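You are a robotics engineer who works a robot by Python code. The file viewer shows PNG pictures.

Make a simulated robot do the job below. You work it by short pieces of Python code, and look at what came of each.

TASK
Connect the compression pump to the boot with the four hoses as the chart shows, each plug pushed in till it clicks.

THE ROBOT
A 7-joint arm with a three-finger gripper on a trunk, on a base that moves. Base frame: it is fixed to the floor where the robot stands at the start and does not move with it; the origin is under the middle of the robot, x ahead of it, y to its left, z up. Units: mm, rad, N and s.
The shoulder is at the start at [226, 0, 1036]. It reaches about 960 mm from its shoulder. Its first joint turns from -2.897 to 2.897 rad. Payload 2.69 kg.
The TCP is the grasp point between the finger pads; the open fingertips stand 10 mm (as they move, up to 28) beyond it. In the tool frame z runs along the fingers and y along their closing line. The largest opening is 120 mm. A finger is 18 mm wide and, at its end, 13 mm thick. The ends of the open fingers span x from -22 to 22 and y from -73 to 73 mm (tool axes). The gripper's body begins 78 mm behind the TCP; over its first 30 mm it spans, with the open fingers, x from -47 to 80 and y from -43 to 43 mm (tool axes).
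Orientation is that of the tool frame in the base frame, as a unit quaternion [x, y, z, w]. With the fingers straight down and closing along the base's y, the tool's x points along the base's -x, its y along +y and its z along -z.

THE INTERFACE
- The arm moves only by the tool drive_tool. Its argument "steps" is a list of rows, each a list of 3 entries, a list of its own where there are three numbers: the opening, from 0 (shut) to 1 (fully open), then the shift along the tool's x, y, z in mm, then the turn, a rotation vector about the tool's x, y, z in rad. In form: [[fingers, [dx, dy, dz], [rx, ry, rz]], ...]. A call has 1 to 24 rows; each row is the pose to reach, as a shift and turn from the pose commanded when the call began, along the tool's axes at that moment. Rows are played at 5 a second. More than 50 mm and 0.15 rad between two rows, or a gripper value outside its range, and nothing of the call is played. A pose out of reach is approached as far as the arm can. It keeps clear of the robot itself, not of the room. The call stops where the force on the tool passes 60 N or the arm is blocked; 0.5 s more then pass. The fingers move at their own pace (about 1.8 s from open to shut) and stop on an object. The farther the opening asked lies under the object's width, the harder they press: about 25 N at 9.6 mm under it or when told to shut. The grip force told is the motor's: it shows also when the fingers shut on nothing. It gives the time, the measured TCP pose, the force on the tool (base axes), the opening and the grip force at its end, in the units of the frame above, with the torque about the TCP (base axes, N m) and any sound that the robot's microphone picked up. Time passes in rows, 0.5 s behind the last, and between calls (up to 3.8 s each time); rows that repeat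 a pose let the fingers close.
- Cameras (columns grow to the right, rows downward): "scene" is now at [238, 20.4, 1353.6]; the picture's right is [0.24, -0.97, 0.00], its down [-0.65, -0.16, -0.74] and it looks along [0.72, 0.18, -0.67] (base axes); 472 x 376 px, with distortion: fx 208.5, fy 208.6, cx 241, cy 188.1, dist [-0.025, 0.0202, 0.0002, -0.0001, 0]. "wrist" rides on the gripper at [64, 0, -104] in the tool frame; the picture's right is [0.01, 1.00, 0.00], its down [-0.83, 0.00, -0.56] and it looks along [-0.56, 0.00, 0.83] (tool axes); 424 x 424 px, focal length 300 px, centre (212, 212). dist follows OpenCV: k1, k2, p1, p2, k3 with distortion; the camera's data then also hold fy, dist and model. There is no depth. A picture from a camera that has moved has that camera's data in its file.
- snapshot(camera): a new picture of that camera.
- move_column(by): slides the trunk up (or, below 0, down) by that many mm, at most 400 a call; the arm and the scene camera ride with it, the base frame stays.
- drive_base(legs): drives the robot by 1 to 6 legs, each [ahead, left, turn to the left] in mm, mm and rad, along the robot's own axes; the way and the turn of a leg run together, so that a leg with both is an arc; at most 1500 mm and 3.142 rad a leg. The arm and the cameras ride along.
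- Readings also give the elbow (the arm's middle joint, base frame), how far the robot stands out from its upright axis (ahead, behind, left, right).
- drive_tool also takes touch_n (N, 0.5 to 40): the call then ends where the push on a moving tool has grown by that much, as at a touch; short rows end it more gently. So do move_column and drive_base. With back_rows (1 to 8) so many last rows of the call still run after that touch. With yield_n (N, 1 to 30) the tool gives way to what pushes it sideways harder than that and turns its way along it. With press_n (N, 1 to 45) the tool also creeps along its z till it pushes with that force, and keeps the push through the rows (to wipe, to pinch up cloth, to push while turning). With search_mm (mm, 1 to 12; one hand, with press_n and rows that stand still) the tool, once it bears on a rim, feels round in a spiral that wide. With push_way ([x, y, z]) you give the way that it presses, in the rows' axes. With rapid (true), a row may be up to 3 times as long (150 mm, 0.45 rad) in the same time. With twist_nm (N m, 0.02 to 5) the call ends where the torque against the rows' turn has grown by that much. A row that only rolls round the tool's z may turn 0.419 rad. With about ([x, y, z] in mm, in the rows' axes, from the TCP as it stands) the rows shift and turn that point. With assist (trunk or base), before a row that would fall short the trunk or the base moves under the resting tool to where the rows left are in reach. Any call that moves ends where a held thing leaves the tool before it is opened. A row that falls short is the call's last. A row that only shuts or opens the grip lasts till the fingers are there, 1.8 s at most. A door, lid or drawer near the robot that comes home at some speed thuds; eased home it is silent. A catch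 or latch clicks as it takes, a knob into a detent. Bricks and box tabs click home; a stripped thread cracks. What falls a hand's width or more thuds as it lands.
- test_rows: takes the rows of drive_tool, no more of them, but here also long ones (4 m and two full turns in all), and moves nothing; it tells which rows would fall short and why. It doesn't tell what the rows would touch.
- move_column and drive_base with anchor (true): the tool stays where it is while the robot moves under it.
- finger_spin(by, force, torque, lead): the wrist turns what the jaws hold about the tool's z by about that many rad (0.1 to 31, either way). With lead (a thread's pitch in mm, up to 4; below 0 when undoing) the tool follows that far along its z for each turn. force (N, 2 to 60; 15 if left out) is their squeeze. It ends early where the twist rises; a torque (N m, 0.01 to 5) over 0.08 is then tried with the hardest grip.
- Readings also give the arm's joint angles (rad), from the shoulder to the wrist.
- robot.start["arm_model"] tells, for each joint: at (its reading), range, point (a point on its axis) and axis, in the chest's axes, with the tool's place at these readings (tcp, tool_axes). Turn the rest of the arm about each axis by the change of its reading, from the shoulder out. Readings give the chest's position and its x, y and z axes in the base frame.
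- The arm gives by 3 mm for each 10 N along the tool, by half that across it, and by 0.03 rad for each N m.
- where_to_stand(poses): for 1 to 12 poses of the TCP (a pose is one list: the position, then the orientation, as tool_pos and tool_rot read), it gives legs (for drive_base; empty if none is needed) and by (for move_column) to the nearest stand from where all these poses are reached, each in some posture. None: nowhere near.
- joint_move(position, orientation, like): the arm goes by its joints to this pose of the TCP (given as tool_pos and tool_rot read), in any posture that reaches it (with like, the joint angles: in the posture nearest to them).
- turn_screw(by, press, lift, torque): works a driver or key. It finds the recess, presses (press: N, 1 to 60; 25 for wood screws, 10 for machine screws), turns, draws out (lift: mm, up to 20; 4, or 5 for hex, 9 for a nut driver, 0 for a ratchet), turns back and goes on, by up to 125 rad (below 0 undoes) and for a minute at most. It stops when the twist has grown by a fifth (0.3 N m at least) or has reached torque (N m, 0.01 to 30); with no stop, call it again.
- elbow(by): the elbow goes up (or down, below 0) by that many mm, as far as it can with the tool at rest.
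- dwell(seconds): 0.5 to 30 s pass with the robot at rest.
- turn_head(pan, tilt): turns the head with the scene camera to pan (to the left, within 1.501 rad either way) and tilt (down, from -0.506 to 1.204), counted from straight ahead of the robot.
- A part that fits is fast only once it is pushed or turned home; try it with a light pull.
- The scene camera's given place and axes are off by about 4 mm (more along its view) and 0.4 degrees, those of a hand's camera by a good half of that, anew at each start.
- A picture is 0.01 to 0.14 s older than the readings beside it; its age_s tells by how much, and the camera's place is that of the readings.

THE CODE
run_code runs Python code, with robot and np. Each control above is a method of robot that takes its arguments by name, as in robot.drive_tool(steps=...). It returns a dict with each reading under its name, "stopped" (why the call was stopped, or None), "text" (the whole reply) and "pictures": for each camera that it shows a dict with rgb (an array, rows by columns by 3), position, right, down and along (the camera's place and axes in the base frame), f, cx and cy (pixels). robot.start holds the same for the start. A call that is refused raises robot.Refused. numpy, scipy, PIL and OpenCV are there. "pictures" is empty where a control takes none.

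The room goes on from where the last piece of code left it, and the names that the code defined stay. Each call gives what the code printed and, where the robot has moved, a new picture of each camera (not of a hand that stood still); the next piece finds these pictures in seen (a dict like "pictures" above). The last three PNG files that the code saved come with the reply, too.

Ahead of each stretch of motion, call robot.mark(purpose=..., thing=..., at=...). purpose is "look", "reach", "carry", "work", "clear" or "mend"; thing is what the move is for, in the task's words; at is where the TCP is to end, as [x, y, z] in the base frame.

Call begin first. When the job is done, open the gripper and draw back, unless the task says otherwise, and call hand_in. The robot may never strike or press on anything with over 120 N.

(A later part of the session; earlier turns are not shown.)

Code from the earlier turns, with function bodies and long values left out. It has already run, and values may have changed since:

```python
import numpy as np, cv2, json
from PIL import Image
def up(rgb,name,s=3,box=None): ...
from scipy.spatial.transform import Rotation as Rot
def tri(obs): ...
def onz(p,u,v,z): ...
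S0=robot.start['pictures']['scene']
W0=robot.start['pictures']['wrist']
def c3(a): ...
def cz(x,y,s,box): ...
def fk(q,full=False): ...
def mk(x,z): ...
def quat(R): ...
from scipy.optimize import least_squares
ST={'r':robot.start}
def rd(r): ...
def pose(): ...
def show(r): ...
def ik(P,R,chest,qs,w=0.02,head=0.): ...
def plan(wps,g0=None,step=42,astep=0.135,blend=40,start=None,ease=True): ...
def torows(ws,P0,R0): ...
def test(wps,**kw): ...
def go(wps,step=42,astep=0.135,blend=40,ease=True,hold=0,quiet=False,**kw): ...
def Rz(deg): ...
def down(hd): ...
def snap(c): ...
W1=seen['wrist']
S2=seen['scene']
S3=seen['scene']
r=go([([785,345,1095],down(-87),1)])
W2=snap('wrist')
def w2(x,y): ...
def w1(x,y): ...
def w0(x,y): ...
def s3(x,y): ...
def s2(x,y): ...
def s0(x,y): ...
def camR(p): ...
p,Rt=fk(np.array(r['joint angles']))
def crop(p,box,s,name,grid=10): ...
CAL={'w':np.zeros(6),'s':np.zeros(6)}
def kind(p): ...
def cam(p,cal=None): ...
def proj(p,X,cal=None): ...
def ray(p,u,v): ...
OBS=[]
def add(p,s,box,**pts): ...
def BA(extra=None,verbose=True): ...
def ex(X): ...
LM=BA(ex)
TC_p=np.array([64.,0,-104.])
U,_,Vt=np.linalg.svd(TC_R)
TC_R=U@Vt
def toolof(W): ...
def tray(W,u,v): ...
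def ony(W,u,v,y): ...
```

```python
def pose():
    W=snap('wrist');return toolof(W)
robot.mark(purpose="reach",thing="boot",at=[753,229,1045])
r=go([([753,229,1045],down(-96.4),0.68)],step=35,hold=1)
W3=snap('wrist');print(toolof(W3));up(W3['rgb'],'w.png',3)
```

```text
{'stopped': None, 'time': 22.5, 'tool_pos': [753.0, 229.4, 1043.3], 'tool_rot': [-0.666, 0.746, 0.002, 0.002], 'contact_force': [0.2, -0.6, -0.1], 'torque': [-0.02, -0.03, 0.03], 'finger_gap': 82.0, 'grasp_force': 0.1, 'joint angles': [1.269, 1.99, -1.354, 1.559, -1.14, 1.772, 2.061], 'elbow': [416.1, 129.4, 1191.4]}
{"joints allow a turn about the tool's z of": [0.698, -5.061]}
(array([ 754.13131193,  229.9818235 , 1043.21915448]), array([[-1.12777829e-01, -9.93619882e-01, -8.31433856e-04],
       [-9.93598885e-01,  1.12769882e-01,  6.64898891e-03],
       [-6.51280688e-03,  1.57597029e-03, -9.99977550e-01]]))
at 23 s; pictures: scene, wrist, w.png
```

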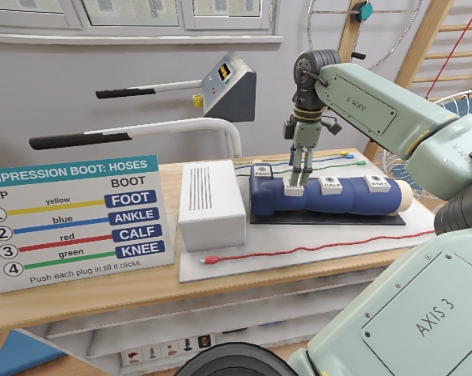

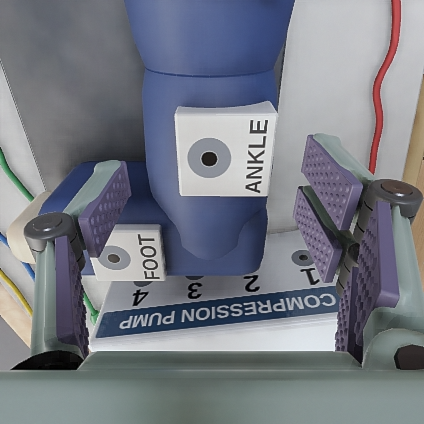

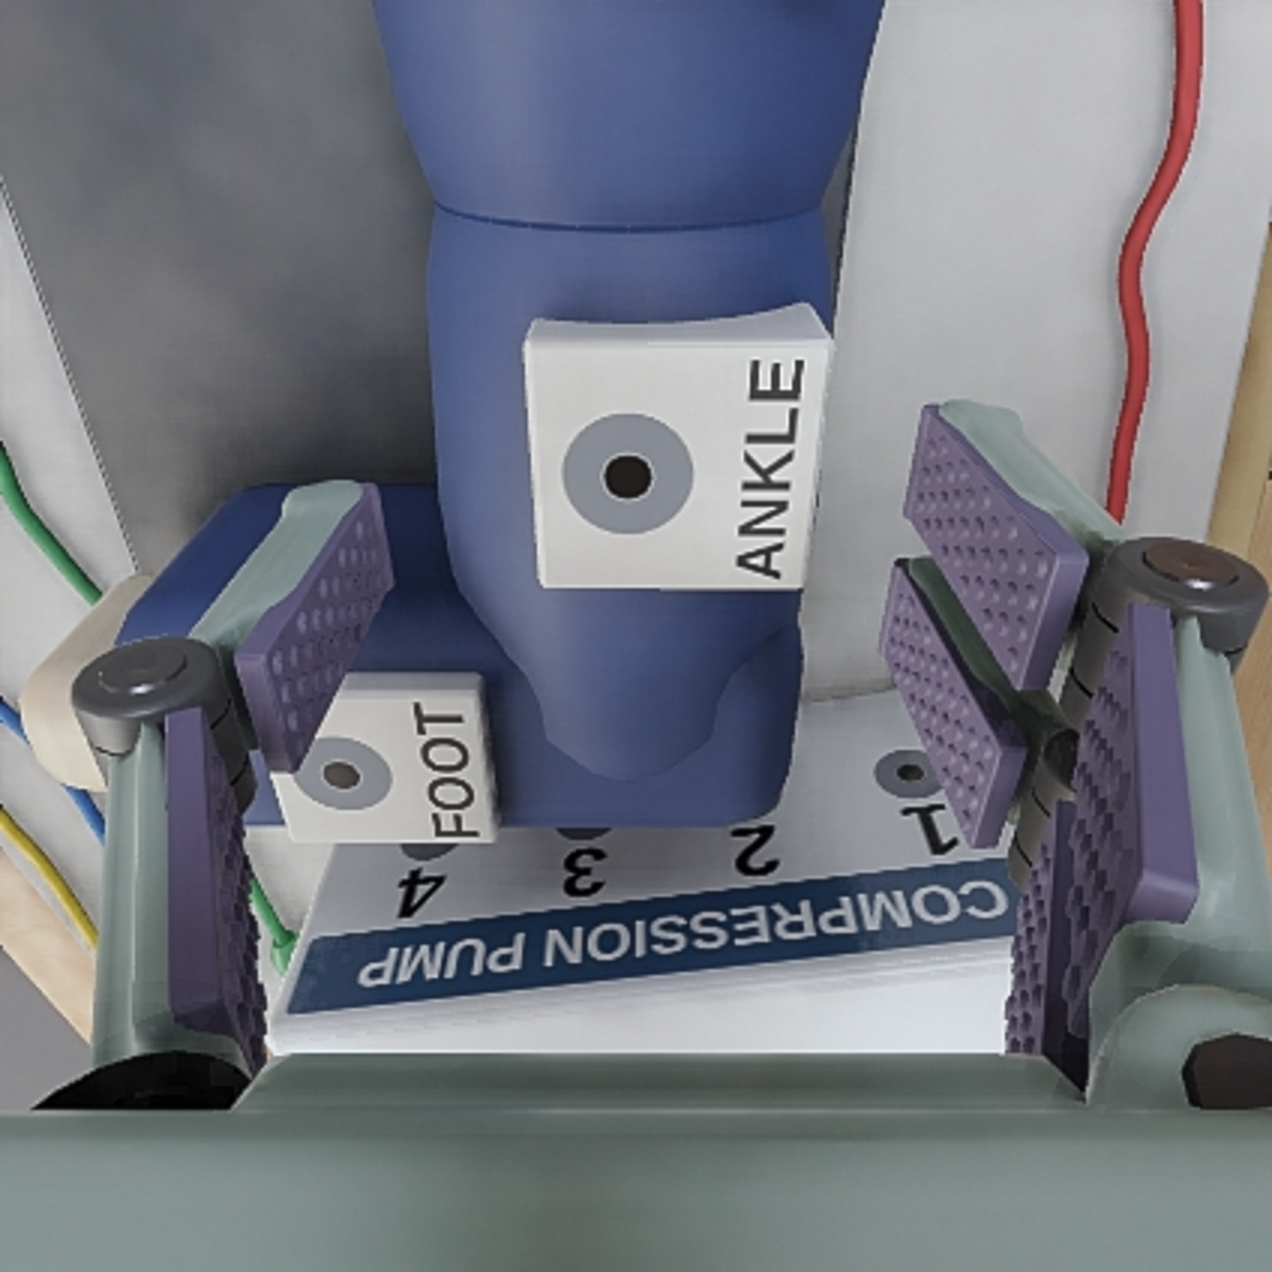

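```python
add(W3,3,(0,0),ankle=(629,476),foot=(342,775),s1=(910,772),bFT=(285,1015),bFB=(314,940),fNR=(479,685),fNL=(488,843),aNL=(803,589),aNR=(832,340))
LM=BA(ex)
print([onz(W3,x/3,y/3,LM['ankle'][2]) for x,y in [(525,340),(832,340),(803,589),(543,587)]])
for z in (925,935):
    print(z,[onz(W3,x/3,y/3,z) for x,y in [(428,290),(832,290),(436,205),(822,205),(375,0),(885,0)]])
for x,y,s in [(376,484,-1),(395,585,-1),(925,406,1),(904,513,1),(897,560,1),(879,652,1)]: print(ony(W3,x/3,y/3,s*41.0))
```

```text
w [ 1.6000e-03 -3.9017e+00 -1.0996e+00 -1.6000e-03 -2.6000e-03  5.0000e-04] [8.5520e-01 1.4394e+00 1.8304e+00 2.1000e-03 2.2000e-03 1.4000e-03]
s [-1.7777e+00 -5.2330e-01 -2.7158e+00  6.0000e-03 -1.7000e-03 -1.3000e-03]
foot [833.2 302.2 986. ] [0.6 0.5 2.3] [0.3, 0.3, 0.3, 0.1, 0.3]
ankle [755.6 229.7 992.9] [0.6 0.6 2.3] [0.3, 0.1, 0.0, 0.1]
knee [ 729.    -4.2 1004.8] [2.6 1.6 3.1] [0.1, 0.1]
plateNL [709.8 353.4 873.5] [0.5 0.5 2.6] [0.3, 0.1, 0.4, 0.2]
plateNR [ 657.6 -111.   874.7] [2.6 1.5 3.5] [0.1, 0.2, 0.2]
aNL [723.6 259.9 989.2] [0.5 0.7 2.3] [0.3, 1.7, 1.3, 0.2]
aNR [718.6 209.4 991.1] [0.5 0.5 2.3] [0.3, 1.7, 0.5, 0.3]
fNL [801.5 330.2 985.2] [0.7 0.5 2.3] [0.9, 1.2, 2.5]
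fNR [795.8 282.  982.4] [0.5 0.4 2.3] [0.3, 0.4, 0.4]
fFL [853.8 324.8 982.9] [1.  0.7 3.3] [0.5, 0.1]
fFR [846.8 276.6 985.3] [0.9 0.4 3.3] [0.3, 0.0]
matNL [550.8 546.7 865.3] [0.5 0.7 2.5] [0.3, 0.5, 0.6, 0.7, 0.7]
s1 [677.6 378.7 920.7] [0.5 0.6 2.4] [0.4, 0.8, 0.4, 0.4]
s2 [733.  382.1 920.7] [0.4 0.5 2.4] [0.7, 0.3, 0.3]
s4 [843.8 389.1 920.7] [0.5 0.6 2.4] [0.5, 0.8, 0.1]
bNB [638.6 371.5 968.1] [27.9 25.7 27.2] [0.1, 0.1]
bNT [651.  382.9 982.4] [28.8 26.5 26.3] [0.1, 0.1]
bFT [875.5 389.9 989.9] [0.7 0.9 2.4] [1.0, 0.2, 0.3]
bFB [874.7 389.6 964.1] [0.7 0.9 2.4] [0.2, 0.0, 0.1]
s3 [788.4 385.6 920.7] [0.4 0.5 2.4] [0.2, 0.2]
v1 [665.5 460.6 993.6] [0.4 0.5 2.3] [0.6, 0.3, 0.6]
v6 [662.4 510.3 993.6] [0.5 0.5 2.3] [0.9, 0.3, 0.4]
[array([770.1, 203.4, 992.9]), array([718.9, 209. , 992.9]), array([724. , 257.5, 992.9]), array([775.2, 251.5, 992.9])]
925 [array([801.2, 207.9, 925. ]), array([706.8, 218.2, 925. ]), array([795.1, 190.2, 925. ]), array([709.2, 199.6, 925. ]), array([798.5, 152.1, 925. ]), array([696.9, 163.3, 925. ])]
935 [array([798.8, 205.8, 935. ]), array([708.6, 215.7, 935. ]), array([792.9, 188.9, 935. ]), array([710.9, 197.9, 935. ]), array([796.1, 152.6, 935. ]), array([699.2, 163.2, 935. ])]
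[  8.9 -41.   27.4]
[-10.  -41.   28.4]
[23.8 41.  22.2]
[ 6.7 41.  22.6]
[-1.  41.  21.7]
[-19.  41.  22.]
at 23 s; pictures: none, as the robot has not moved
```

```python
robot.mark(purpose="reach",thing="boot",at=[747,230,1005])
Rb=down(-96.4)
r=go([([747,230.4,1006],Rb,0.58)],step=14,touch_n=8)
if not r['stopped']:
    r=rd(robot.drive_tool(steps=[[0.33,[0,0,0],[0,0,0]]]*2));ST['g']=0.33;show(r)
W4=snap('wrist');up(W4['rgb'],'w.png',2.5);print(toolof(W4)[0])
```

```text
{'stopped': None, 'time': 24.8, 'tool_pos': [744.4, 229.7, 1008.0], 'tool_rot': [-0.666, 0.746, -0.002, -0.001], 'contact_force': [0.0, -0.3, 0.3], 'torque': [0.02, -0.02, -0.04], 'finger_gap': 69.9, 'grasp_force': 0.1, 'joint angles': [1.302, 1.957, -1.384, 1.649, -1.173, 1.716, 2.093], 'elbow': [407.6, 123.9, 1177.3]}
{"joints allow a turn about the tool's z of": [0.873, -5.061]}
{'stopped': None, 'time': 25.8, 'tool_pos': [745.2, 229.8, 1009.0], 'tool_rot': [-0.666, 0.746, -0.003, 0.0], 'contact_force': [2.3, -0.3, 0.2], 'torque': [-0.12, -0.68, -0.01], 'finger_gap': 54.0, 'grasp_force': 24.8, 'joint angles': [1.302, 1.957, -1.382, 1.649, -1.175, 1.712, 2.093], 'elbow': [407.6, 123.9, 1177.3]}
{'mean force': [2.05, -0.52, 0.64], "joints allow a turn about the tool's z of": [0.873, -5.061]}
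[ 748.02094084  228.84359367 1009.45601773]
at 26 s; pictures: scene, wrist, w.png
```

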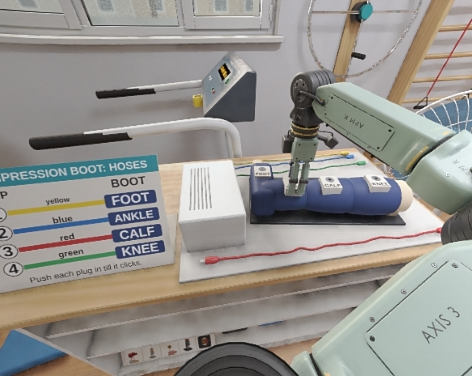

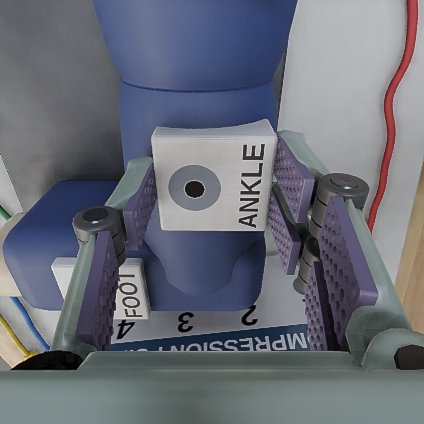

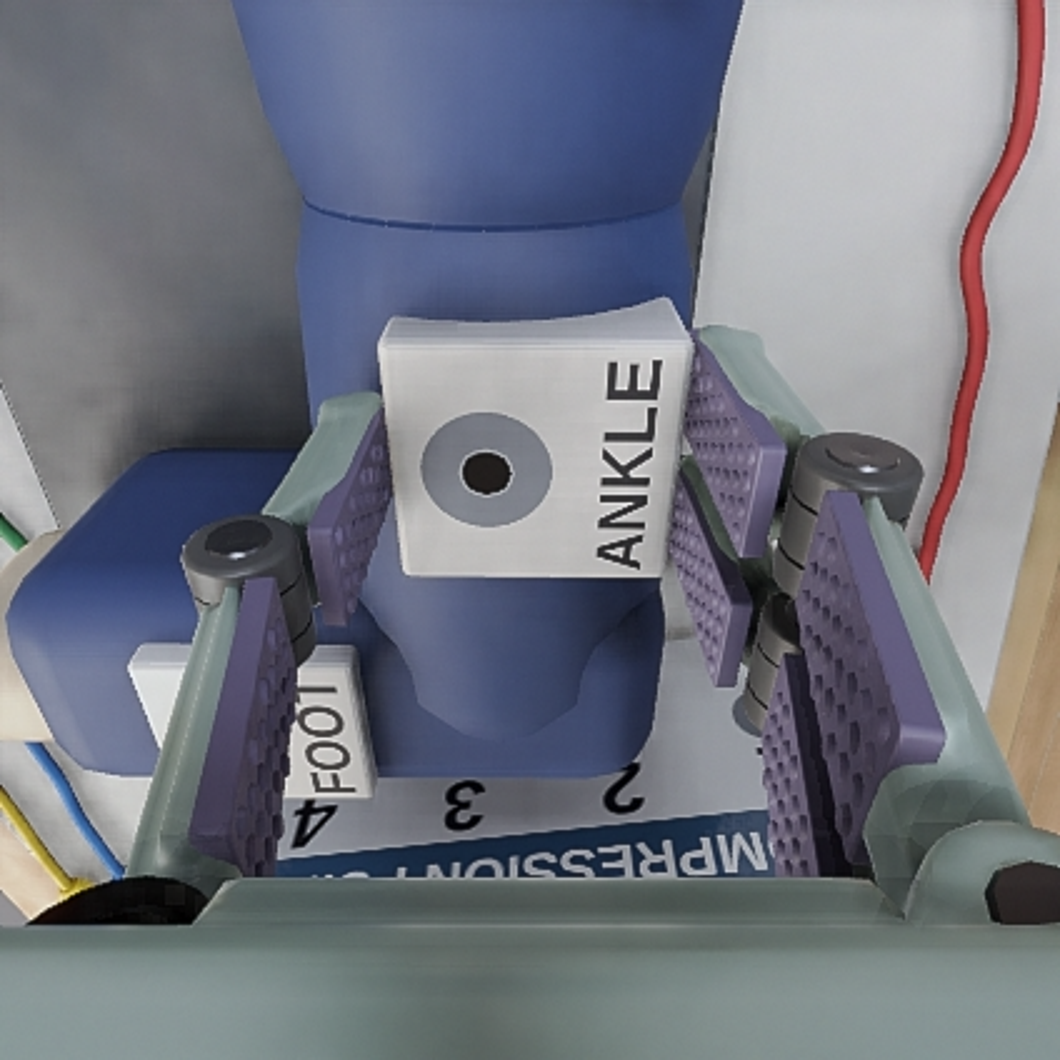

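```python
robot.mark(purpose="work",thing="boot, slid a little to free the pump's sockets",at=[742,188,1009])
r=rd(robot.drive_tool(steps=[[0.33,[d,0,0],[0,0,0]] for d in np.linspace(3,42,14)],touch_n=28));show(r);print(r['text'][:300])
W5=snap('wrist');up(W5['rgb'],'w.png',2.5);print(toolof(W5)[0])
```

```text
{'stopped': None, 'time': 28.8, 'tool_pos': [741.4, 195.9, 1009.0], 'tool_rot': [-0.671, 0.741, 0.0, 0.002], 'contact_force': [0.7, 10.0, 2.2], 'torque': [0.32, -0.39, 0.18], 'finger_gap': 54.0, 'grasp_force': 24.3, 'joint angles': [1.337, 1.936, -1.377, 1.593, -1.192, 1.74, 1.993], 'elbow': [396.4, 111.6, 1168.3]}
{"joints allow a turn about the tool's z of": [0.873, -5.061]}
time: 28.8
tool_pos: [741.4, 195.9, 1009.0]
tool_rot: [-0.671, 0.741, 0.0, 0.002]
contact_force: [0.7, 10.0, 2.2]
torque: [0.32, -0.39, 0.18]
finger_gap: 54.0
grasp_force: 24.3
joint angles: [1.337, 1.936, -1.377, 1.593, -1.192, 1.74, 1.993]
elbow: [396.4, 111.6, 1168.3]
joints allow a turn about th
[ 741.5663462   194.38737044 1008.66142449]
at 29 s; pictures: scene, wrist, w.png
```

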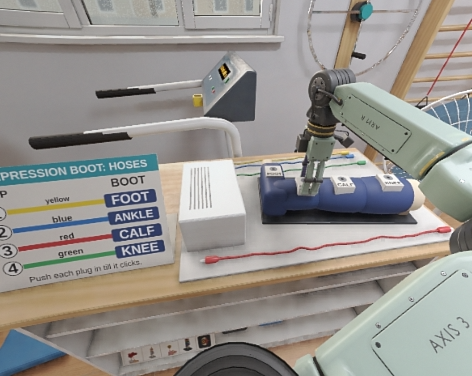

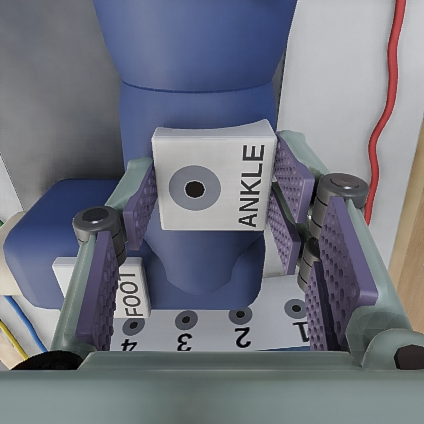

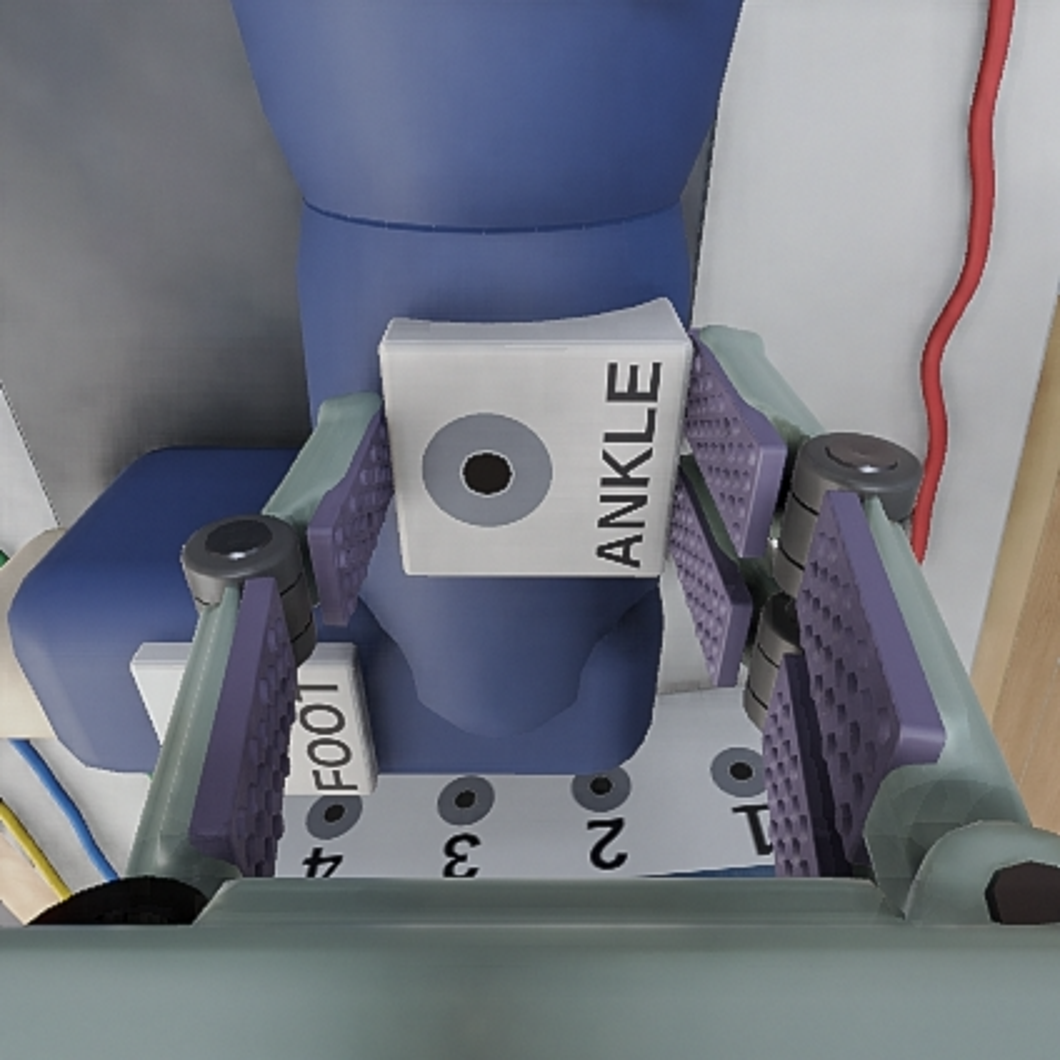

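```python
S5=snap('scene');crop(S5,(235,150,424,235),8,'a.png');crop(S3,(235,150,424,235),8,'b.png')
print(S5['position'],S3['position'],S5['along'],S3['along'])
print('ankle before',onz(W4,486/2.5,472/2.5,992.9),'now',onz(W5,487/2.5,472/2.5,992.9))
for n,x,y in [('s1',742,771),('s2',602,786),('s3',465,799),('s4',335,813)]: print(n,proj(W5,LM[n]).round(1),(x/2.5,y/2.5))
```

```text
[ 302.1  422.2 1355. ] [ 302.2  421.9 1356.3] [ 0.7601 -0.0781 -0.645 ] [ 0.7601 -0.0778 -0.6451]
ankle before [756.2 227.4 992.9] now [749.4 192.8 992.9]
s1 [295.3 310.1] (296.8, 308.4)
s2 [239.2 315.6] (240.8, 314.4)
s3 [185.  320.9] (186.0, 319.6)
s4 [132.6 326.1] (134.0, 325.2)
at 29 s; pictures: a.png, b.png
```

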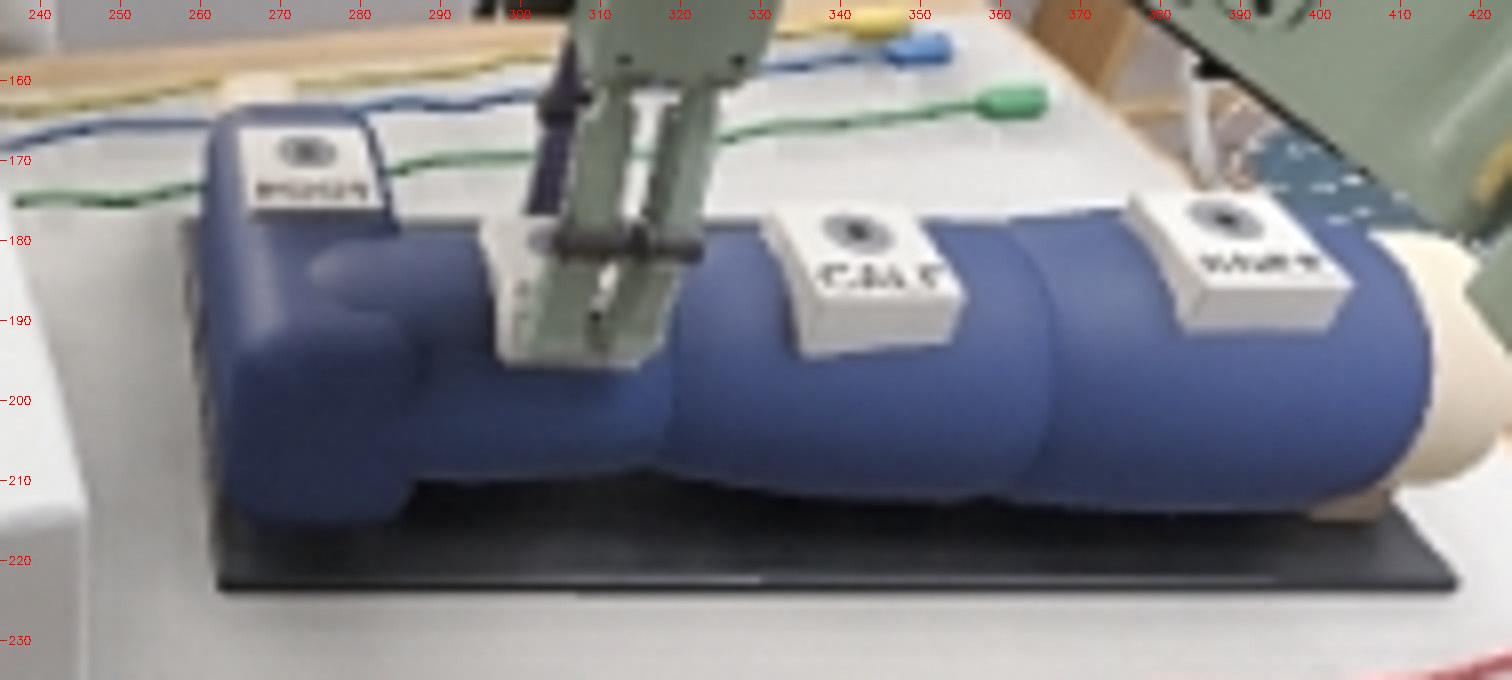

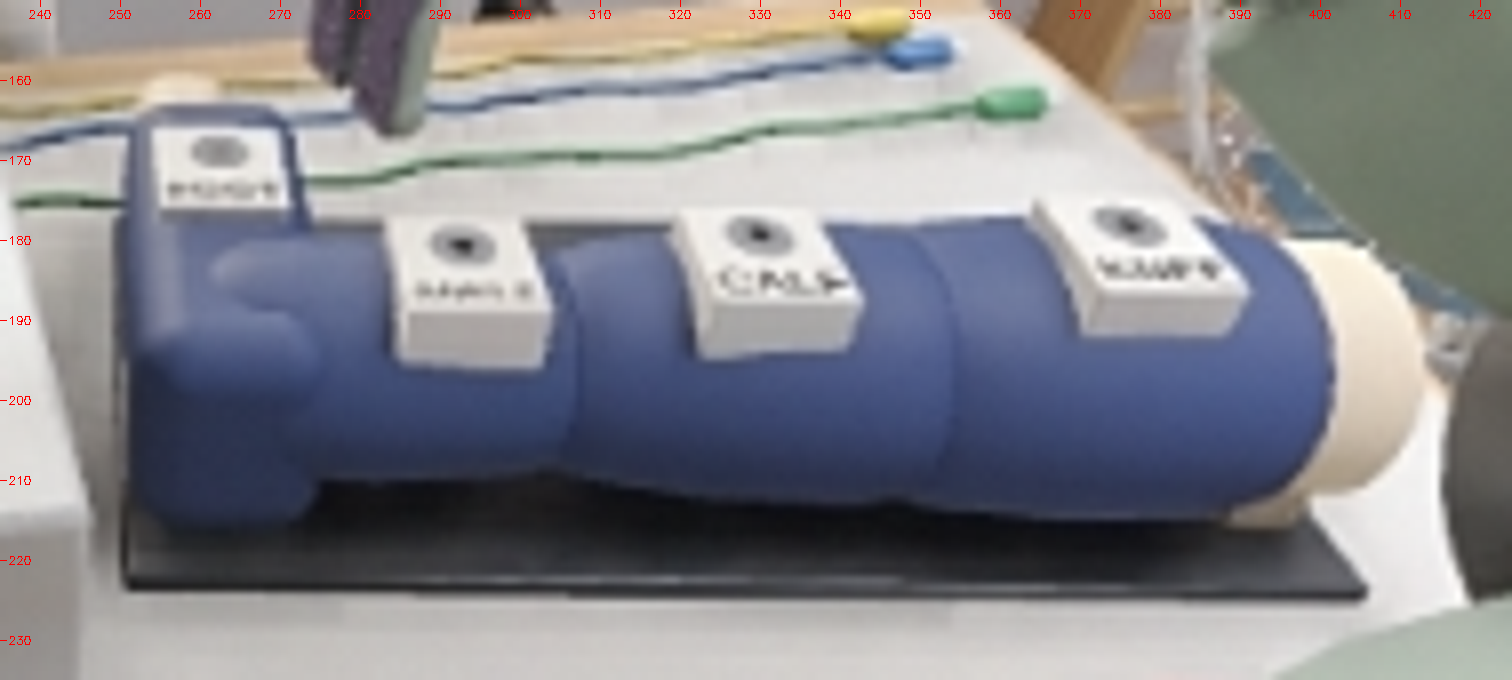

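```python
def pz(p,x,y,s,box,z): return onz(p,x/s+box[0],y/s+box[1],z)
bx=(235,150)
for n,a,b,z in [('foot',(220,151),(306,152),986),('calf',(760,234),(858,231),998),('knee',(1130,225),(1224,218),1004),('plateNL',(128,588),(219,589),873),('plateNR',(1366,598),(1456,589),873)]:
    A=pz(S3,*a,8,bx,z);B=pz(S3,*b,8,bx,z);print(n,A,B,(B-A).round(1),np.linalg.norm(B-A).round(1))
```

```text
foot [831.9 302.9 986. ] [827.9 269.5 986. ] [ -4.  -33.4   0. ] 33.6
calf [744.7 124.  998. ] [742.9  88.  998. ] [ -1.8 -36.    0. ] 36.0
knee [ 729.4   -4.8 1004. ] [ 730.   -40.8 1004. ] [  0.6 -36.    0. ] 36.0
plateNL [710.7 352.4 873. ] [706.7 318.3 873. ] [ -4.  -34.1   0. ] 34.3
plateNR [ 658.4 -112.5  873. ] [ 659.2 -149.5  873. ] [  0.8 -37.    0. ] 37.0
at 29 s; pictures: none, as the robot has not moved
```

```python
red=tri([(S3,235/5+165,648/5+130),(W0,772/3,612/3),(S2,138/3,760/3),(S0,335/8+90,708/8+115)]);print('red',red)
r=rd(robot.drive_tool(steps=[[0.33,[d,0,0],[0,0,0]] for d in (3,6,9)],touch_n=25));show(r)
robot.mark(purpose="clear",thing="boot",at=[741,182,1060])
r=rd(robot.drive_tool(steps=[[0.56,[0,0,0],[0,0,0]],[0.56,[-3,0,-12],[0,0,0]],[0.56,[-5,0,-45],[0,0,0]]]));ST['g']=0.56;show(r)
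W6=snap('wrist');S6=snap('scene');crop(S6,(235,150,424,235),8,'a.png')
test([([640,380,1085],down(-88),0.4),([585,462,1030],down(-87),0.33)])
```

```text
red (array([594.1, 468.2, 882.7]), [0.4, 1.0, 1.0, 1.5])
{'stopped': None, 'time': 29.8, 'tool_pos': [740.9, 184.8, 1009.3], 'tool_rot': [-0.671, 0.741, 0.0, 0.002], 'contact_force': [2.7, 8.8, 0.4], 'torque': [0.13, -0.08, 0.18], 'finger_gap': 54.0, 'grasp_force': 25.0, 'joint angles': [1.347, 1.934, -1.379, 1.581, -1.197, 1.744, 1.97], 'elbow': [394.3, 110.3, 1168.9]}
{"joints allow a turn about the tool's z of": [0.873, -5.061]}
{'stopped': None, 'time': 31.9, 'tool_pos': [739.8, 186.6, 1052.9], 'tool_rot': [-0.668, 0.744, -0.004, -0.001], 'contact_force': [0.0, 0.0, -0.6], 'torque': [0.02, -0.02, 0.01], 'finger_gap': 68.0, 'grasp_force': 0.1, 'joint angles': [1.326, 1.995, -1.339, 1.506, -1.155, 1.808, 1.955], 'elbow': [398.6, 120.9, 1187.7]}
{"joints allow a turn about the tool's z of": [0.349, -4.887]}
9 rows; every row is in reach
at 32 s; pictures: scene, wrist, a.png
```

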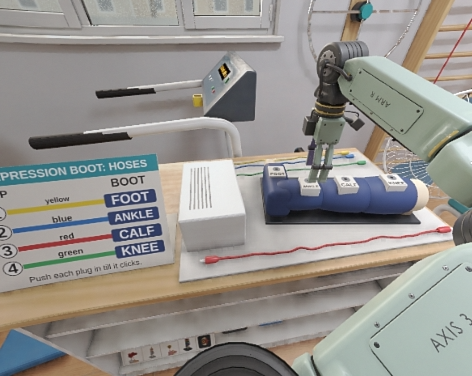

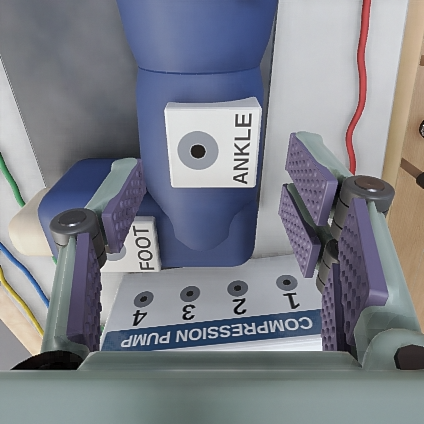

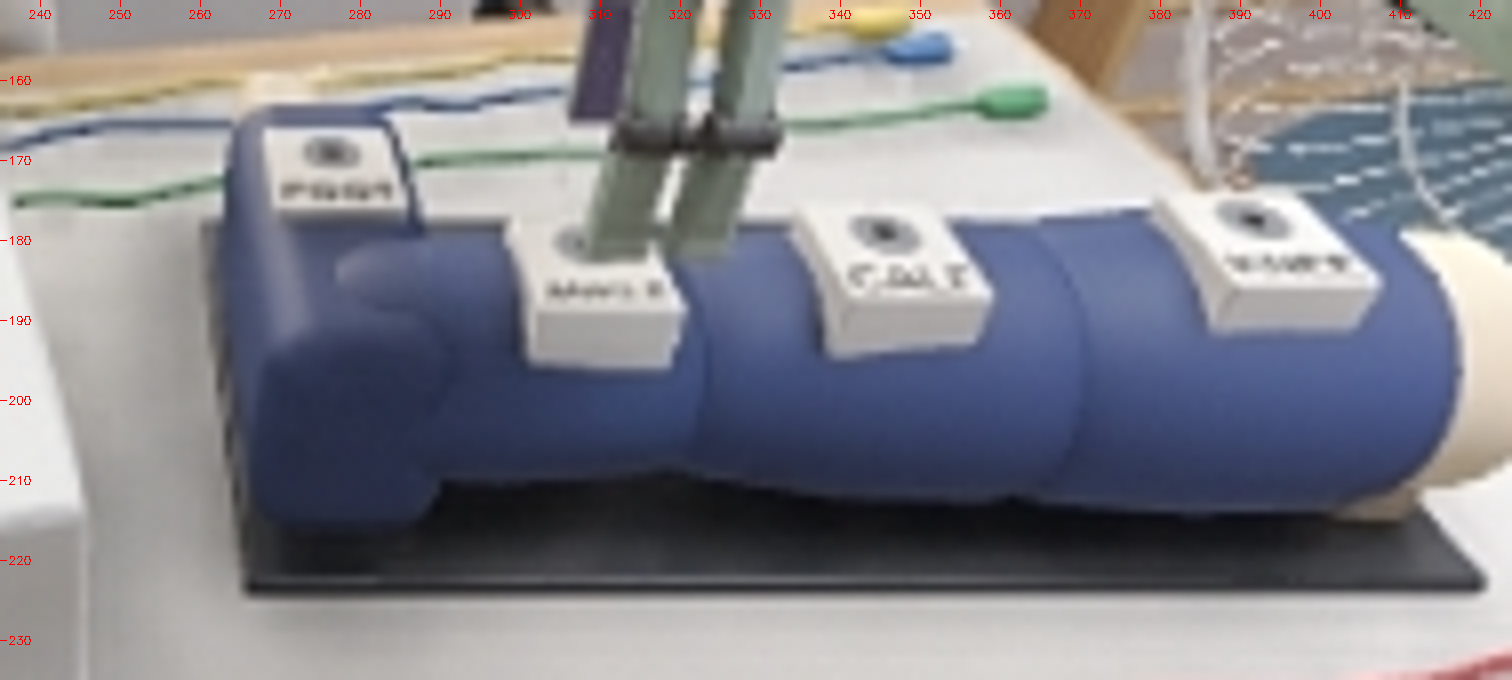

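```python
def tilted(hd,lean):  # lean: fingers point toward +x by lean deg
    return Rot.from_rotvec([0,-np.radians(lean),0]).as_matrix()@down(hd)
print(tilted(-87,6)[:,2])
robot.mark(purpose="reach",thing="red hose, pump-end plug",at=[583,455,955])
r=go([([590,340,1055],tilted(-89,4),0.4),([583,455,955],tilted(-87,6),0.3)],hold=1)
W7=snap('wrist');up(W7['rgb'],'w.png',3);print(toolof(W7))
```

```text
[ 0.10452846  0.         -0.9945219 ]
{'stopped': None, 'time': 34.8, 'tool_pos': [584.7, 456.6, 954.6], 'tool_rot': [0.723, -0.689, 0.038, -0.033], 'contact_force': [0.0, 0.3, -0.7], 'torque': [0.0, -0.05, 0.01], 'finger_gap': 36.0, 'grasp_force': 0.0, 'joint angles': [1.276, 1.981, -1.154, 2.435, -1.093, 1.48, 2.756], 'elbow': [410.1, 131.3, 1190.8]}
{"joints allow a turn about the tool's z of": [0.175, -5.934]}
(array([584.74366964, 456.15757938, 955.24211508]), array([[ 0.04541302, -0.99418935,  0.09759714],
       [-0.99894303, -0.04588952, -0.00264206],
       [ 0.0071054 , -0.097374  , -0.9952225 ]]))
at 35 s; pictures: scene, wrist, w.png
```

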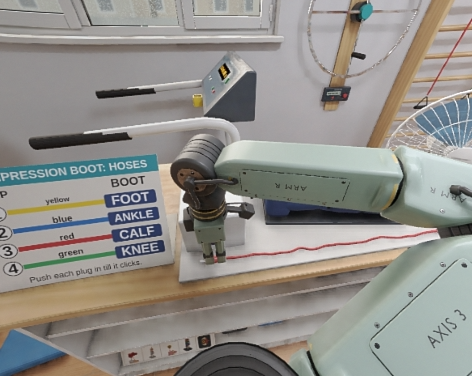

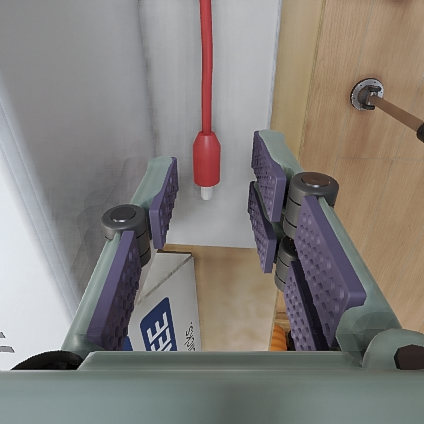

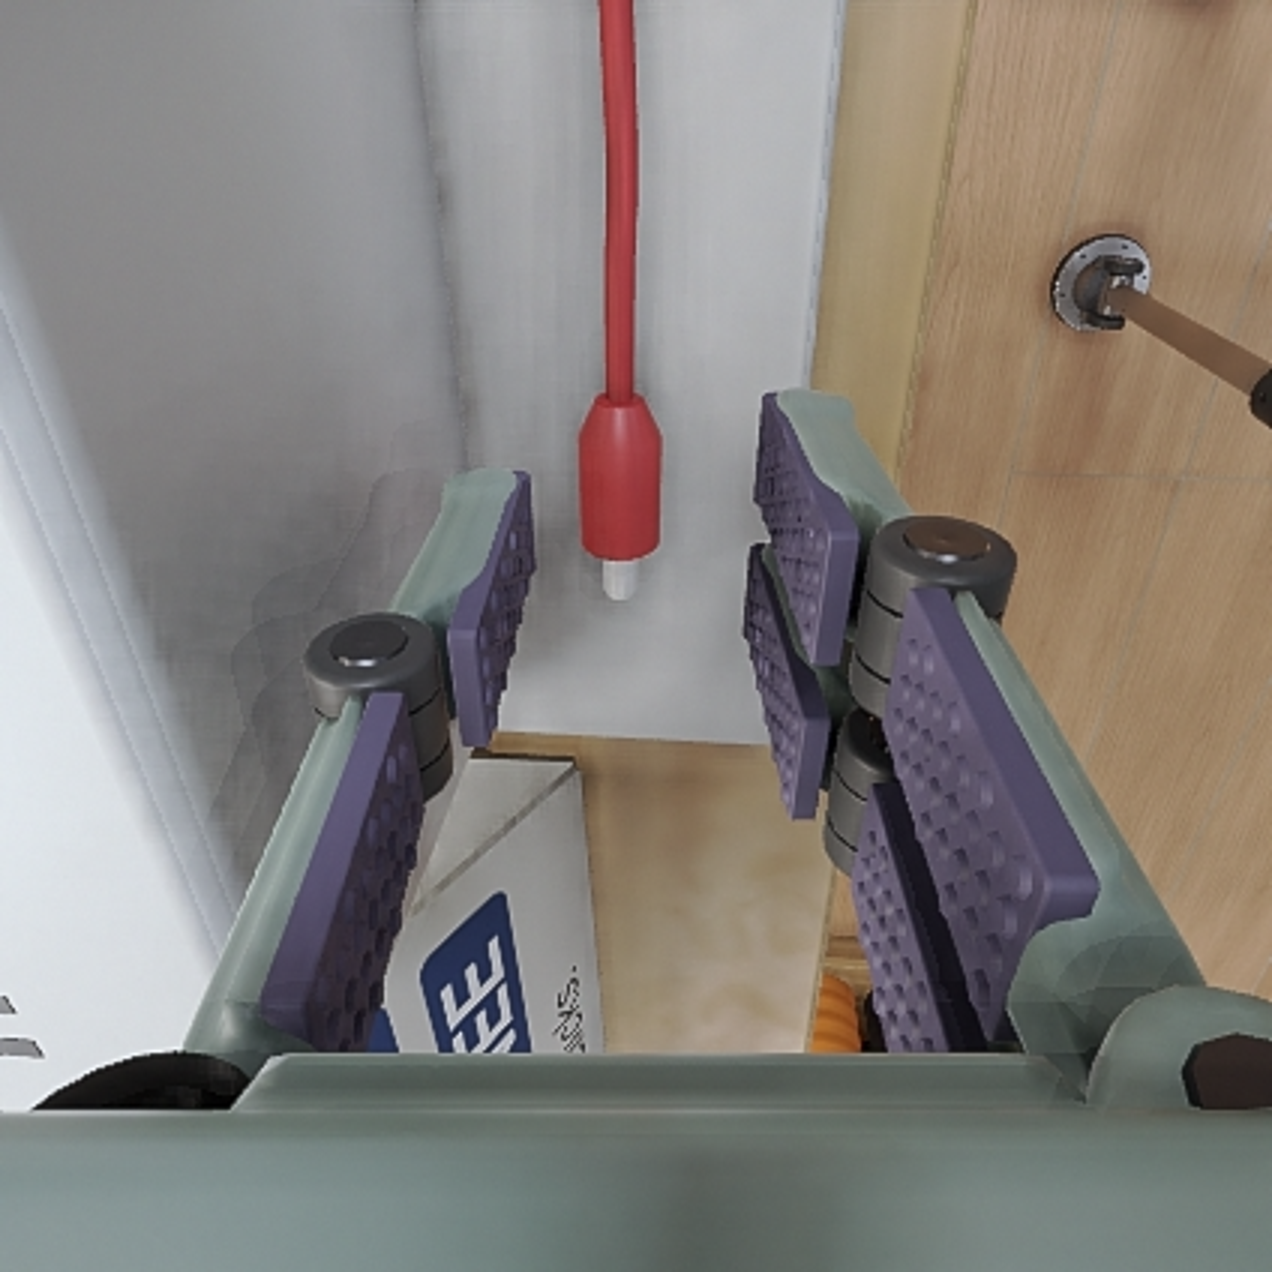

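```python
def ellipse_fit(p,u,v,rad,thr=None):
    """centre of the grey ring disc (or its dark hole) near (u,v), continuous px"""
    s=8;x0,y0=int(u-rad),int(v-rad);im=p['rgb'][max(y0,0):y0+2*rad+1,max(x0,0):x0+2*rad+1].astype(np.float32).mean(2)
    x0=max(x0,0);y0=max(y0,0)
    im=cv2.resize(im,None,fx=s,fy=s,interpolation=cv2.INTER_CUBIC)
    c=(int((v-y0)*s),int((u-x0)*s))
    lo=im[c[0]-s:c[0]+s,c[1]-s:c[1]+s].min()
    if thr is None: thr=(lo+np.median(im))/2
    n,lab=cv2.connectedComponents((im<thr).astype(np.uint8));m=(lab==lab[c]).astype(np.uint8)
    cs,_=cv2.findContours(m,cv2.RETR_EXTERNAL,cv2.CHAIN_APPROX_NONE)
    (x,y),(a,b),ang=cv2.fitEllipse(max(cs,key=len))
    return (x+.5)/s+x0,(y+.5)/s+y0,a/s,b/s
OBS=[o for o in OBS if o[0] not in ('aNL','aNR','fNL','fNR','fFL','fFR','bNB','bNT')]
add(W5,2.5,(0,0),s1=(742,771),s2=(602,786),s3=(465,799),s4=(335,813))
crop(W6,(95,125,335,355),6,'a.png');crop(W7,(170,115,250,215),12,'b.png');crop(W0,(235,190,290,220),16,'c.png')
```

```text
at 35 s; pictures: a.png, b.png, c.png
```

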